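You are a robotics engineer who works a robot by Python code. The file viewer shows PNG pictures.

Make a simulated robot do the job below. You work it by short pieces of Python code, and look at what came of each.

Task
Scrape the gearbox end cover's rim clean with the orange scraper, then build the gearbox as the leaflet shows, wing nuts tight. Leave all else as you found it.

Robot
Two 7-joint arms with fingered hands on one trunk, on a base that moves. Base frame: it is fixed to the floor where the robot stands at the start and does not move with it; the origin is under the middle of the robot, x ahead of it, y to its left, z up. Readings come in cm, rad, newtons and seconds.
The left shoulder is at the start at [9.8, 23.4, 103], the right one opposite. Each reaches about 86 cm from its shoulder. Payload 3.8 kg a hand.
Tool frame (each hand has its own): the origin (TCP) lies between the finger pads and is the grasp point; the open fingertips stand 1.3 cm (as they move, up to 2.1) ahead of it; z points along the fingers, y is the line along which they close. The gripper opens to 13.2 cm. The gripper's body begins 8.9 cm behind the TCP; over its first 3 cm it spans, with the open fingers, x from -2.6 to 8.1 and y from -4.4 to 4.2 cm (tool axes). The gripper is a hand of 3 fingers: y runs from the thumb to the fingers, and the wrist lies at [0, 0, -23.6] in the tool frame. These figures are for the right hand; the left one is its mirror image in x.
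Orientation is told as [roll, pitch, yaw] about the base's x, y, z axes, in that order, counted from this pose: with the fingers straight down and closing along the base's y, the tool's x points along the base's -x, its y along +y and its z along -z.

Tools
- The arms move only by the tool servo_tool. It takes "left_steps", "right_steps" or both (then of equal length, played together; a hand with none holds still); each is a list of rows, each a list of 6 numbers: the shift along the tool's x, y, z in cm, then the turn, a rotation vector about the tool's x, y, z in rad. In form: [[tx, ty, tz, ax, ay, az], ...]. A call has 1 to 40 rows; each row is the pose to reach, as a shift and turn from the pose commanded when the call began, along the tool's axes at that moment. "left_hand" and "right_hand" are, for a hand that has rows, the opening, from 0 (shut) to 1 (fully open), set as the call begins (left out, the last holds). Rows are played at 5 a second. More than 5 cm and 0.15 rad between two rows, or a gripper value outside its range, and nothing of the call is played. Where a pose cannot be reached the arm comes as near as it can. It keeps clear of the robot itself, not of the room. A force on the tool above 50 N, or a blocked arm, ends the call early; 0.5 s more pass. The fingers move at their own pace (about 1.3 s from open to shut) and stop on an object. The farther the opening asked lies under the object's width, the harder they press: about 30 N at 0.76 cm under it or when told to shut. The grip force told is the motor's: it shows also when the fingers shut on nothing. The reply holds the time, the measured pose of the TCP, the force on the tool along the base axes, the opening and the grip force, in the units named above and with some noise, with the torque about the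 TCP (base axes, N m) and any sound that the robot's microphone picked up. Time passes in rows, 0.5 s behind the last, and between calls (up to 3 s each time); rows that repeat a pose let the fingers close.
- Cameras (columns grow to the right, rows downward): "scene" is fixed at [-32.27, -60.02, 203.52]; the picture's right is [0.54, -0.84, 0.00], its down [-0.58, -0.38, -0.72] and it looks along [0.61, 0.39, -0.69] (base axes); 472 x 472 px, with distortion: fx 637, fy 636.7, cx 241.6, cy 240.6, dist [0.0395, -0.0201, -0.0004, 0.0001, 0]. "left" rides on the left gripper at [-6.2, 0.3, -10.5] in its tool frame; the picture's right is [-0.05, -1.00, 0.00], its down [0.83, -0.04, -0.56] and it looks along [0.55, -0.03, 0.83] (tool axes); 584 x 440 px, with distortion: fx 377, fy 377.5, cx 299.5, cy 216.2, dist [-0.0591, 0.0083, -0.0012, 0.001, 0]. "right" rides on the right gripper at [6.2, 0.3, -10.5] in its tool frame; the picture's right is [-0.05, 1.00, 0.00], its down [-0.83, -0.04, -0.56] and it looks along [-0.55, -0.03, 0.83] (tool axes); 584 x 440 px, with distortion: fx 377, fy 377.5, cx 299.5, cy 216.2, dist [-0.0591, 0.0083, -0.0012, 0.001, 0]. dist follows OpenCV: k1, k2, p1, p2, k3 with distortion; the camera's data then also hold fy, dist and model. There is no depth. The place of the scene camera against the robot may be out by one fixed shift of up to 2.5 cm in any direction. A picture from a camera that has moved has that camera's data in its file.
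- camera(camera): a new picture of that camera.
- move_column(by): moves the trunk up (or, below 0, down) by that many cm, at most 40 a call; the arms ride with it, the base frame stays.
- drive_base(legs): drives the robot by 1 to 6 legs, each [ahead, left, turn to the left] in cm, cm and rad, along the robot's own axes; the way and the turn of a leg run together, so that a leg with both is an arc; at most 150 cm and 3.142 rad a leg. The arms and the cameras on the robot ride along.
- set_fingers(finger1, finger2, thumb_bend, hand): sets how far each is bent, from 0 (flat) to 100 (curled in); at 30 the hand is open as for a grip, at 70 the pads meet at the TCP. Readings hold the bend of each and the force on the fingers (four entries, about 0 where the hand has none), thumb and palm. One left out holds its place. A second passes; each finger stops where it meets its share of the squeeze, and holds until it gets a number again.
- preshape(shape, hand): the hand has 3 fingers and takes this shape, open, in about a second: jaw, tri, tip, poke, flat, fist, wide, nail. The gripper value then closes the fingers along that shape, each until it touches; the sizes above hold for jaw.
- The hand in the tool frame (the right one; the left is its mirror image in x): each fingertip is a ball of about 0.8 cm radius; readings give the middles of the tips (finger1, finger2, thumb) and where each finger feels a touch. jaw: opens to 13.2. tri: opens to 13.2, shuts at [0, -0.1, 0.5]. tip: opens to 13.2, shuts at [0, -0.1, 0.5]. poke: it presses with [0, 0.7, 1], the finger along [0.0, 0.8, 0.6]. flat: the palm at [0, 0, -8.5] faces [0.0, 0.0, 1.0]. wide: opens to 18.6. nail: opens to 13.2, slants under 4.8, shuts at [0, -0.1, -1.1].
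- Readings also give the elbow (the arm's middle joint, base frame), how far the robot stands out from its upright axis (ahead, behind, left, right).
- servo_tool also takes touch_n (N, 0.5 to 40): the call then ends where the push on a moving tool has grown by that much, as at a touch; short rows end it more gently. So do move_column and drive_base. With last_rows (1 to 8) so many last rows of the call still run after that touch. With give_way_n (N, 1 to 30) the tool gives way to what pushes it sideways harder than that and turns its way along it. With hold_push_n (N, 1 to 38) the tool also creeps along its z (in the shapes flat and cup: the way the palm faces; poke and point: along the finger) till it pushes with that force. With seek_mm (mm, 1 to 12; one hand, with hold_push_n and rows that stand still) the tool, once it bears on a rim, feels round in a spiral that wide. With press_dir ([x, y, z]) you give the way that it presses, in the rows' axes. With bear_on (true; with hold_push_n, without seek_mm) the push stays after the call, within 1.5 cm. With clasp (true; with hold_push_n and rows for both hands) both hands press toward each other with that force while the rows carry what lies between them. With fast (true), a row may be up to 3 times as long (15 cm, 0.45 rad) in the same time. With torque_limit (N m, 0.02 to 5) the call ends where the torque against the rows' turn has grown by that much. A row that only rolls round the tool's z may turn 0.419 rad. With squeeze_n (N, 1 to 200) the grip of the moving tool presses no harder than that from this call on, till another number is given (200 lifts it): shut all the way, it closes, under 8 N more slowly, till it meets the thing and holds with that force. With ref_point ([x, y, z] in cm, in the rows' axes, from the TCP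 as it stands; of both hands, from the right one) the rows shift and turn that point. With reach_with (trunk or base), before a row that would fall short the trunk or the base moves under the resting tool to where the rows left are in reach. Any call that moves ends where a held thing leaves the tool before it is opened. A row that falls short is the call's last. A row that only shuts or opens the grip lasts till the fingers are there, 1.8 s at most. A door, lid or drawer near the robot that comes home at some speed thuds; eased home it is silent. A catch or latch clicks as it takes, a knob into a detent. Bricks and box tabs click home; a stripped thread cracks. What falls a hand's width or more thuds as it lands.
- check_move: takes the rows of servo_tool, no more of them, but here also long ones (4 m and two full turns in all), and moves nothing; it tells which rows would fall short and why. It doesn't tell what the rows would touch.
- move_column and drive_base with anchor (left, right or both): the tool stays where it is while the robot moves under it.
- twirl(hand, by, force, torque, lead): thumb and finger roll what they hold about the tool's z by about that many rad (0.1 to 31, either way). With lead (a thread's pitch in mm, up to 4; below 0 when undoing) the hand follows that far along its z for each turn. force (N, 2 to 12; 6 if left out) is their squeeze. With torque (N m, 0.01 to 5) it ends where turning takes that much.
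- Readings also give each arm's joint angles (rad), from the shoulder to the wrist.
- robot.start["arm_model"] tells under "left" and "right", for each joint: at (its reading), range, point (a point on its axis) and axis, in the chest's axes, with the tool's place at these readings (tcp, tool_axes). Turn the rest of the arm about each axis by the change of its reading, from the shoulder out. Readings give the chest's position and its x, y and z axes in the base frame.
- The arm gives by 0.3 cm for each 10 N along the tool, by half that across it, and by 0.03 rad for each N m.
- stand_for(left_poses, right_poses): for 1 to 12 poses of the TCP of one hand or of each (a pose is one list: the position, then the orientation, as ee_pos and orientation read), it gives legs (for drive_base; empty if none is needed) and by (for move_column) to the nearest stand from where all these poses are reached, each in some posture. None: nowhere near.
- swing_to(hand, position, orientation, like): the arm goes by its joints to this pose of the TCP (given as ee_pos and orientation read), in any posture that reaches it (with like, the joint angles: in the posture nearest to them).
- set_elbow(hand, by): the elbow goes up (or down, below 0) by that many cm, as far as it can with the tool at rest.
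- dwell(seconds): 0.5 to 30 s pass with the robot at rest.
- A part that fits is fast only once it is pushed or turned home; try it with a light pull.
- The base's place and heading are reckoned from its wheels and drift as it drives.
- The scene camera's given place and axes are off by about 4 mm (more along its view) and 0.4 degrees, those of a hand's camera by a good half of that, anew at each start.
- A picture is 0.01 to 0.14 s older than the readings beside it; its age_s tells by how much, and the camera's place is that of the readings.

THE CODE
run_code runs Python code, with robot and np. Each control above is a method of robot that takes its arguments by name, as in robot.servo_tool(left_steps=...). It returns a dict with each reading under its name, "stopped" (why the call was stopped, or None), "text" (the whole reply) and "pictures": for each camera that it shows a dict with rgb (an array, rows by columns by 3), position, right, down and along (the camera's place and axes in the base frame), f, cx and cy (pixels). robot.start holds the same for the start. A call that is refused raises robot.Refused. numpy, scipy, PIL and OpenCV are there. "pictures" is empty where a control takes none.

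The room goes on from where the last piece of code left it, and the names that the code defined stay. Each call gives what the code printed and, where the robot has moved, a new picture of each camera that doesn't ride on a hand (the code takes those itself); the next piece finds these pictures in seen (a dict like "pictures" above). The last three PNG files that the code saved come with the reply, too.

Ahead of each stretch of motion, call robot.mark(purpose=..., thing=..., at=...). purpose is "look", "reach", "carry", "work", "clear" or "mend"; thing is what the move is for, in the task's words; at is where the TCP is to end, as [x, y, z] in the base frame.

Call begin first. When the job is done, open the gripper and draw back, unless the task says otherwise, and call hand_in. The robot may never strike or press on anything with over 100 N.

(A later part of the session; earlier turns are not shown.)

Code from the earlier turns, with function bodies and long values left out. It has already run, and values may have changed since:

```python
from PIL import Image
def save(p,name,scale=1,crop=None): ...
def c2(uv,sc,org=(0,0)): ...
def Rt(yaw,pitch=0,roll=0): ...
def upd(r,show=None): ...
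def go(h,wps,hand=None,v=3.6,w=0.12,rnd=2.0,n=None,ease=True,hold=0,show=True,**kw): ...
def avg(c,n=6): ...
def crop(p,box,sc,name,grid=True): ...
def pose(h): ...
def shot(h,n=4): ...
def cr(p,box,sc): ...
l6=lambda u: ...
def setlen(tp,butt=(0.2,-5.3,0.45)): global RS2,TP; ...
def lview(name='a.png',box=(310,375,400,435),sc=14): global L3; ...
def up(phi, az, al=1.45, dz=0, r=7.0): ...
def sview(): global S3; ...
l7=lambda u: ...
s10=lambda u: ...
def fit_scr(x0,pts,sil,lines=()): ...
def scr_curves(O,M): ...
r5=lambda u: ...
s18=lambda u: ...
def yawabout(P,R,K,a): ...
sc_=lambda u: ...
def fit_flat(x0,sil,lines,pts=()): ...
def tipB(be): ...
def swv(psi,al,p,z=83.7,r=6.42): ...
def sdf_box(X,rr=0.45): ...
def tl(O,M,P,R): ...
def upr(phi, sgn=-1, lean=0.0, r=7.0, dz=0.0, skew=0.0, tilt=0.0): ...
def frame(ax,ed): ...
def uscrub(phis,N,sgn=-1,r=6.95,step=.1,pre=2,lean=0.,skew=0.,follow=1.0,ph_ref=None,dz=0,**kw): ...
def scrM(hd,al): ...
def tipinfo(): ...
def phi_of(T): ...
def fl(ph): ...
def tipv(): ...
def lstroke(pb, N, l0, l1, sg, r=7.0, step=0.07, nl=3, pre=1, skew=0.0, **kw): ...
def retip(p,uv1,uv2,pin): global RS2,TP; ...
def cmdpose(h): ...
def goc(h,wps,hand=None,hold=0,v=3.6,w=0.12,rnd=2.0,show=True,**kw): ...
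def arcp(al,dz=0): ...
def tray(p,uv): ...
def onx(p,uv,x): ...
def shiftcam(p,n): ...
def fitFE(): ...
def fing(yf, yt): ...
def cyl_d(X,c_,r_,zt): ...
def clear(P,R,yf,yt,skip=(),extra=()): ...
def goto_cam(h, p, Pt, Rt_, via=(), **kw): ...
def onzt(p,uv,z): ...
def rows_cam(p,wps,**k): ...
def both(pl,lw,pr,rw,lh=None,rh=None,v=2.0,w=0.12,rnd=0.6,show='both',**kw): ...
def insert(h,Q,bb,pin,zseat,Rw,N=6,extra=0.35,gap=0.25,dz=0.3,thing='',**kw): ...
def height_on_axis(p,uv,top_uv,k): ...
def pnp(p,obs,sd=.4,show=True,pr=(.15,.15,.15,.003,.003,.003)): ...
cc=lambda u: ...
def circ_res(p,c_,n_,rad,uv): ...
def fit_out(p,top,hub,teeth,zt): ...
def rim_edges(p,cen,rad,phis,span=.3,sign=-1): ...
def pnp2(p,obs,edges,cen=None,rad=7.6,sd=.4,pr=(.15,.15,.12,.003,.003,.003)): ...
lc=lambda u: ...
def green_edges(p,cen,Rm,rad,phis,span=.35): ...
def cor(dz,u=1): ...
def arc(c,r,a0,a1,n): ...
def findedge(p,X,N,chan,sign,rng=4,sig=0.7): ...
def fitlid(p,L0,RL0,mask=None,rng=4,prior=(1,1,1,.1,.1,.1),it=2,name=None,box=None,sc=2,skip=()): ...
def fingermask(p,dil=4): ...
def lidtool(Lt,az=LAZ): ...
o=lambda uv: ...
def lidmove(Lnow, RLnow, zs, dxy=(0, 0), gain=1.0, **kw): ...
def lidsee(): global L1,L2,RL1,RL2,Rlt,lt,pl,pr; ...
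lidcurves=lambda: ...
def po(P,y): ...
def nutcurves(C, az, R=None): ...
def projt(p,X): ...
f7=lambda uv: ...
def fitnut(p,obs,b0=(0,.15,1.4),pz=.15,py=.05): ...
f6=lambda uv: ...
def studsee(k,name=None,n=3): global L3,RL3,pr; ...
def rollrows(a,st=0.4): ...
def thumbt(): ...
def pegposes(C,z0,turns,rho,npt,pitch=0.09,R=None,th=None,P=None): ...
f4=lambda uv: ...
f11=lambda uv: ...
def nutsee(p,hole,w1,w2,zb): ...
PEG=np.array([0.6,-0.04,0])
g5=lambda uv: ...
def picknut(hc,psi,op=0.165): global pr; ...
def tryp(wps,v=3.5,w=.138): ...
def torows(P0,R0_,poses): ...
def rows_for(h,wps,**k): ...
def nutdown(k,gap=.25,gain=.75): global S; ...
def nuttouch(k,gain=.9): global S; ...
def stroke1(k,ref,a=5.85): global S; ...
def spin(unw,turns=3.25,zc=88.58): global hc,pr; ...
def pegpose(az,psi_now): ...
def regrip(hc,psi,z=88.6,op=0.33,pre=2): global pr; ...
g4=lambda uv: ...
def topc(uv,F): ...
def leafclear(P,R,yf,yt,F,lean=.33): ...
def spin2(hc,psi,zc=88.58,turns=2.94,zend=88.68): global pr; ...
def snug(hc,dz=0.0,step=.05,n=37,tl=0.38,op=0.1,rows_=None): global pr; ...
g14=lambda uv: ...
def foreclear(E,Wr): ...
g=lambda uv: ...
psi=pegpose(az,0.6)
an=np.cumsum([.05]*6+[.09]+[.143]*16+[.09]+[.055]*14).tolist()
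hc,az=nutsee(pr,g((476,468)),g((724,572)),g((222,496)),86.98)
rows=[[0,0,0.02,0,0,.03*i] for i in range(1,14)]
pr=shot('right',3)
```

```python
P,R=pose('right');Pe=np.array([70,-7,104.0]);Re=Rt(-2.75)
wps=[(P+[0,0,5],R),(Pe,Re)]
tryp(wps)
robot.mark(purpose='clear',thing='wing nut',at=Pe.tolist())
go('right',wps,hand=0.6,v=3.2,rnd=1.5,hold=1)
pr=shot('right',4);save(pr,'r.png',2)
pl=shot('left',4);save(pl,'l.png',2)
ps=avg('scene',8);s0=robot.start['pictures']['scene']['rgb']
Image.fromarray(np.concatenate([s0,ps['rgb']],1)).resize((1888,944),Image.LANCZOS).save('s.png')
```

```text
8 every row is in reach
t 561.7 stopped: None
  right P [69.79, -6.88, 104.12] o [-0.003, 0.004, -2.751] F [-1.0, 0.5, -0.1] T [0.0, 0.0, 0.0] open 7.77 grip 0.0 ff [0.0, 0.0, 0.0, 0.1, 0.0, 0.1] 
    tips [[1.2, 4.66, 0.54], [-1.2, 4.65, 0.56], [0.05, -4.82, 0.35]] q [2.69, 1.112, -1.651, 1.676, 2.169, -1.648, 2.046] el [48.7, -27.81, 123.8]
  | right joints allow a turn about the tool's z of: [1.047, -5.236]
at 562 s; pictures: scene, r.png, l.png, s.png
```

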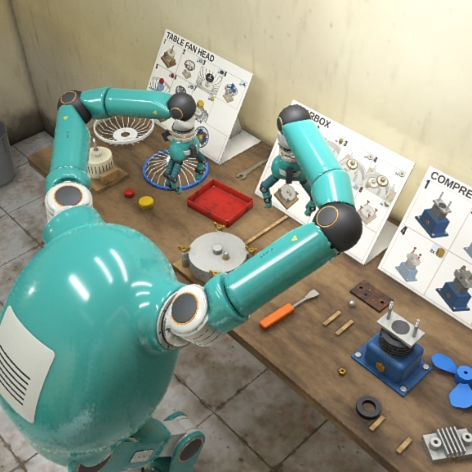

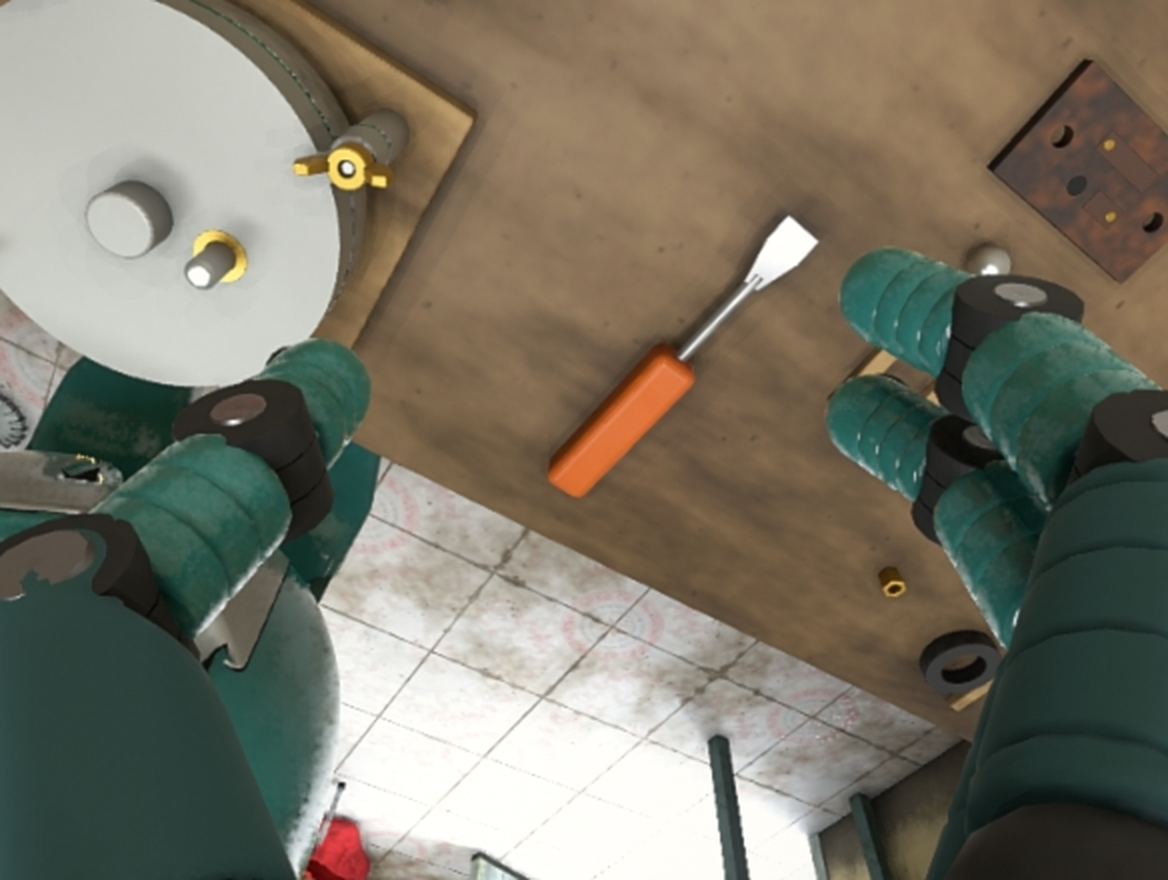

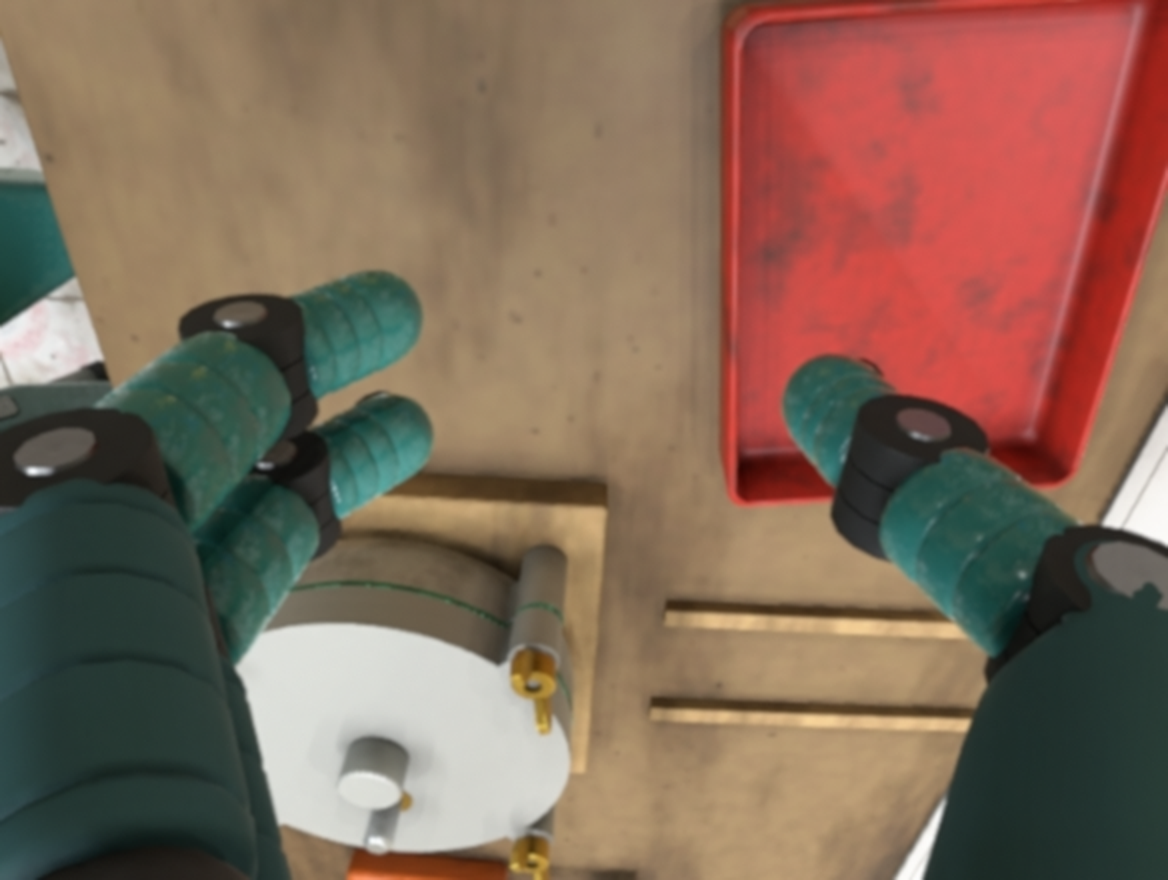

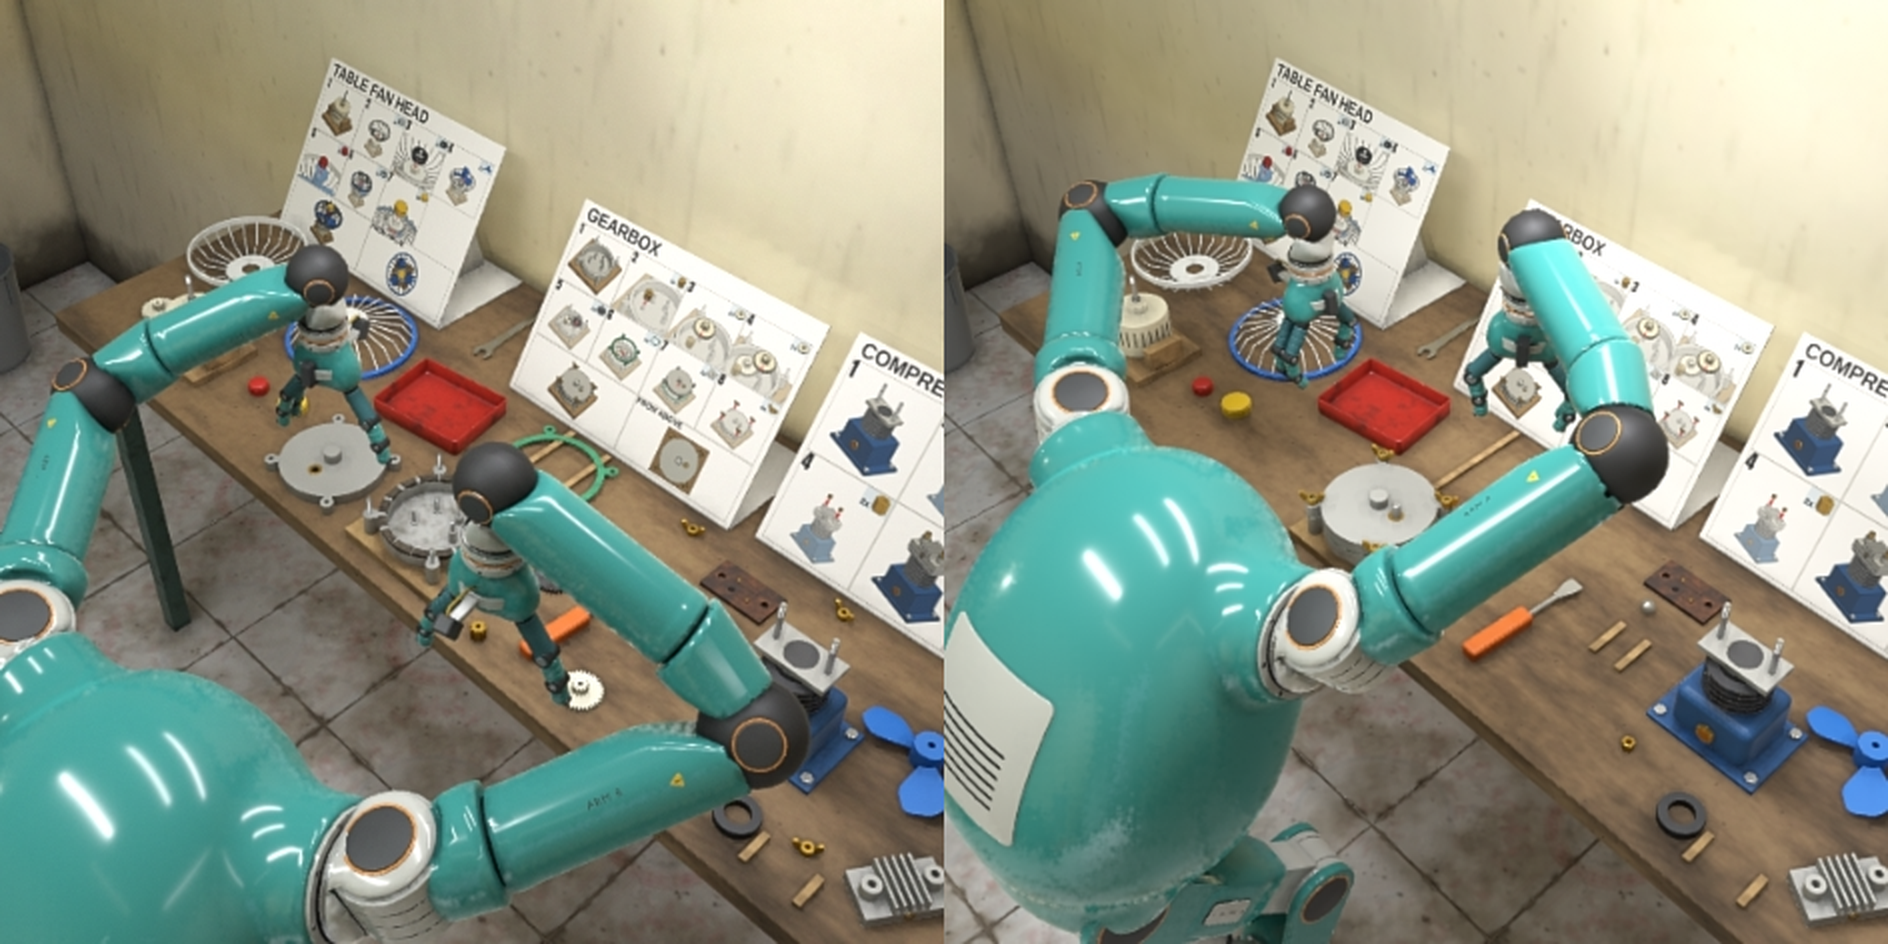

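Request:
hand_in()

```text
Handed in.
```

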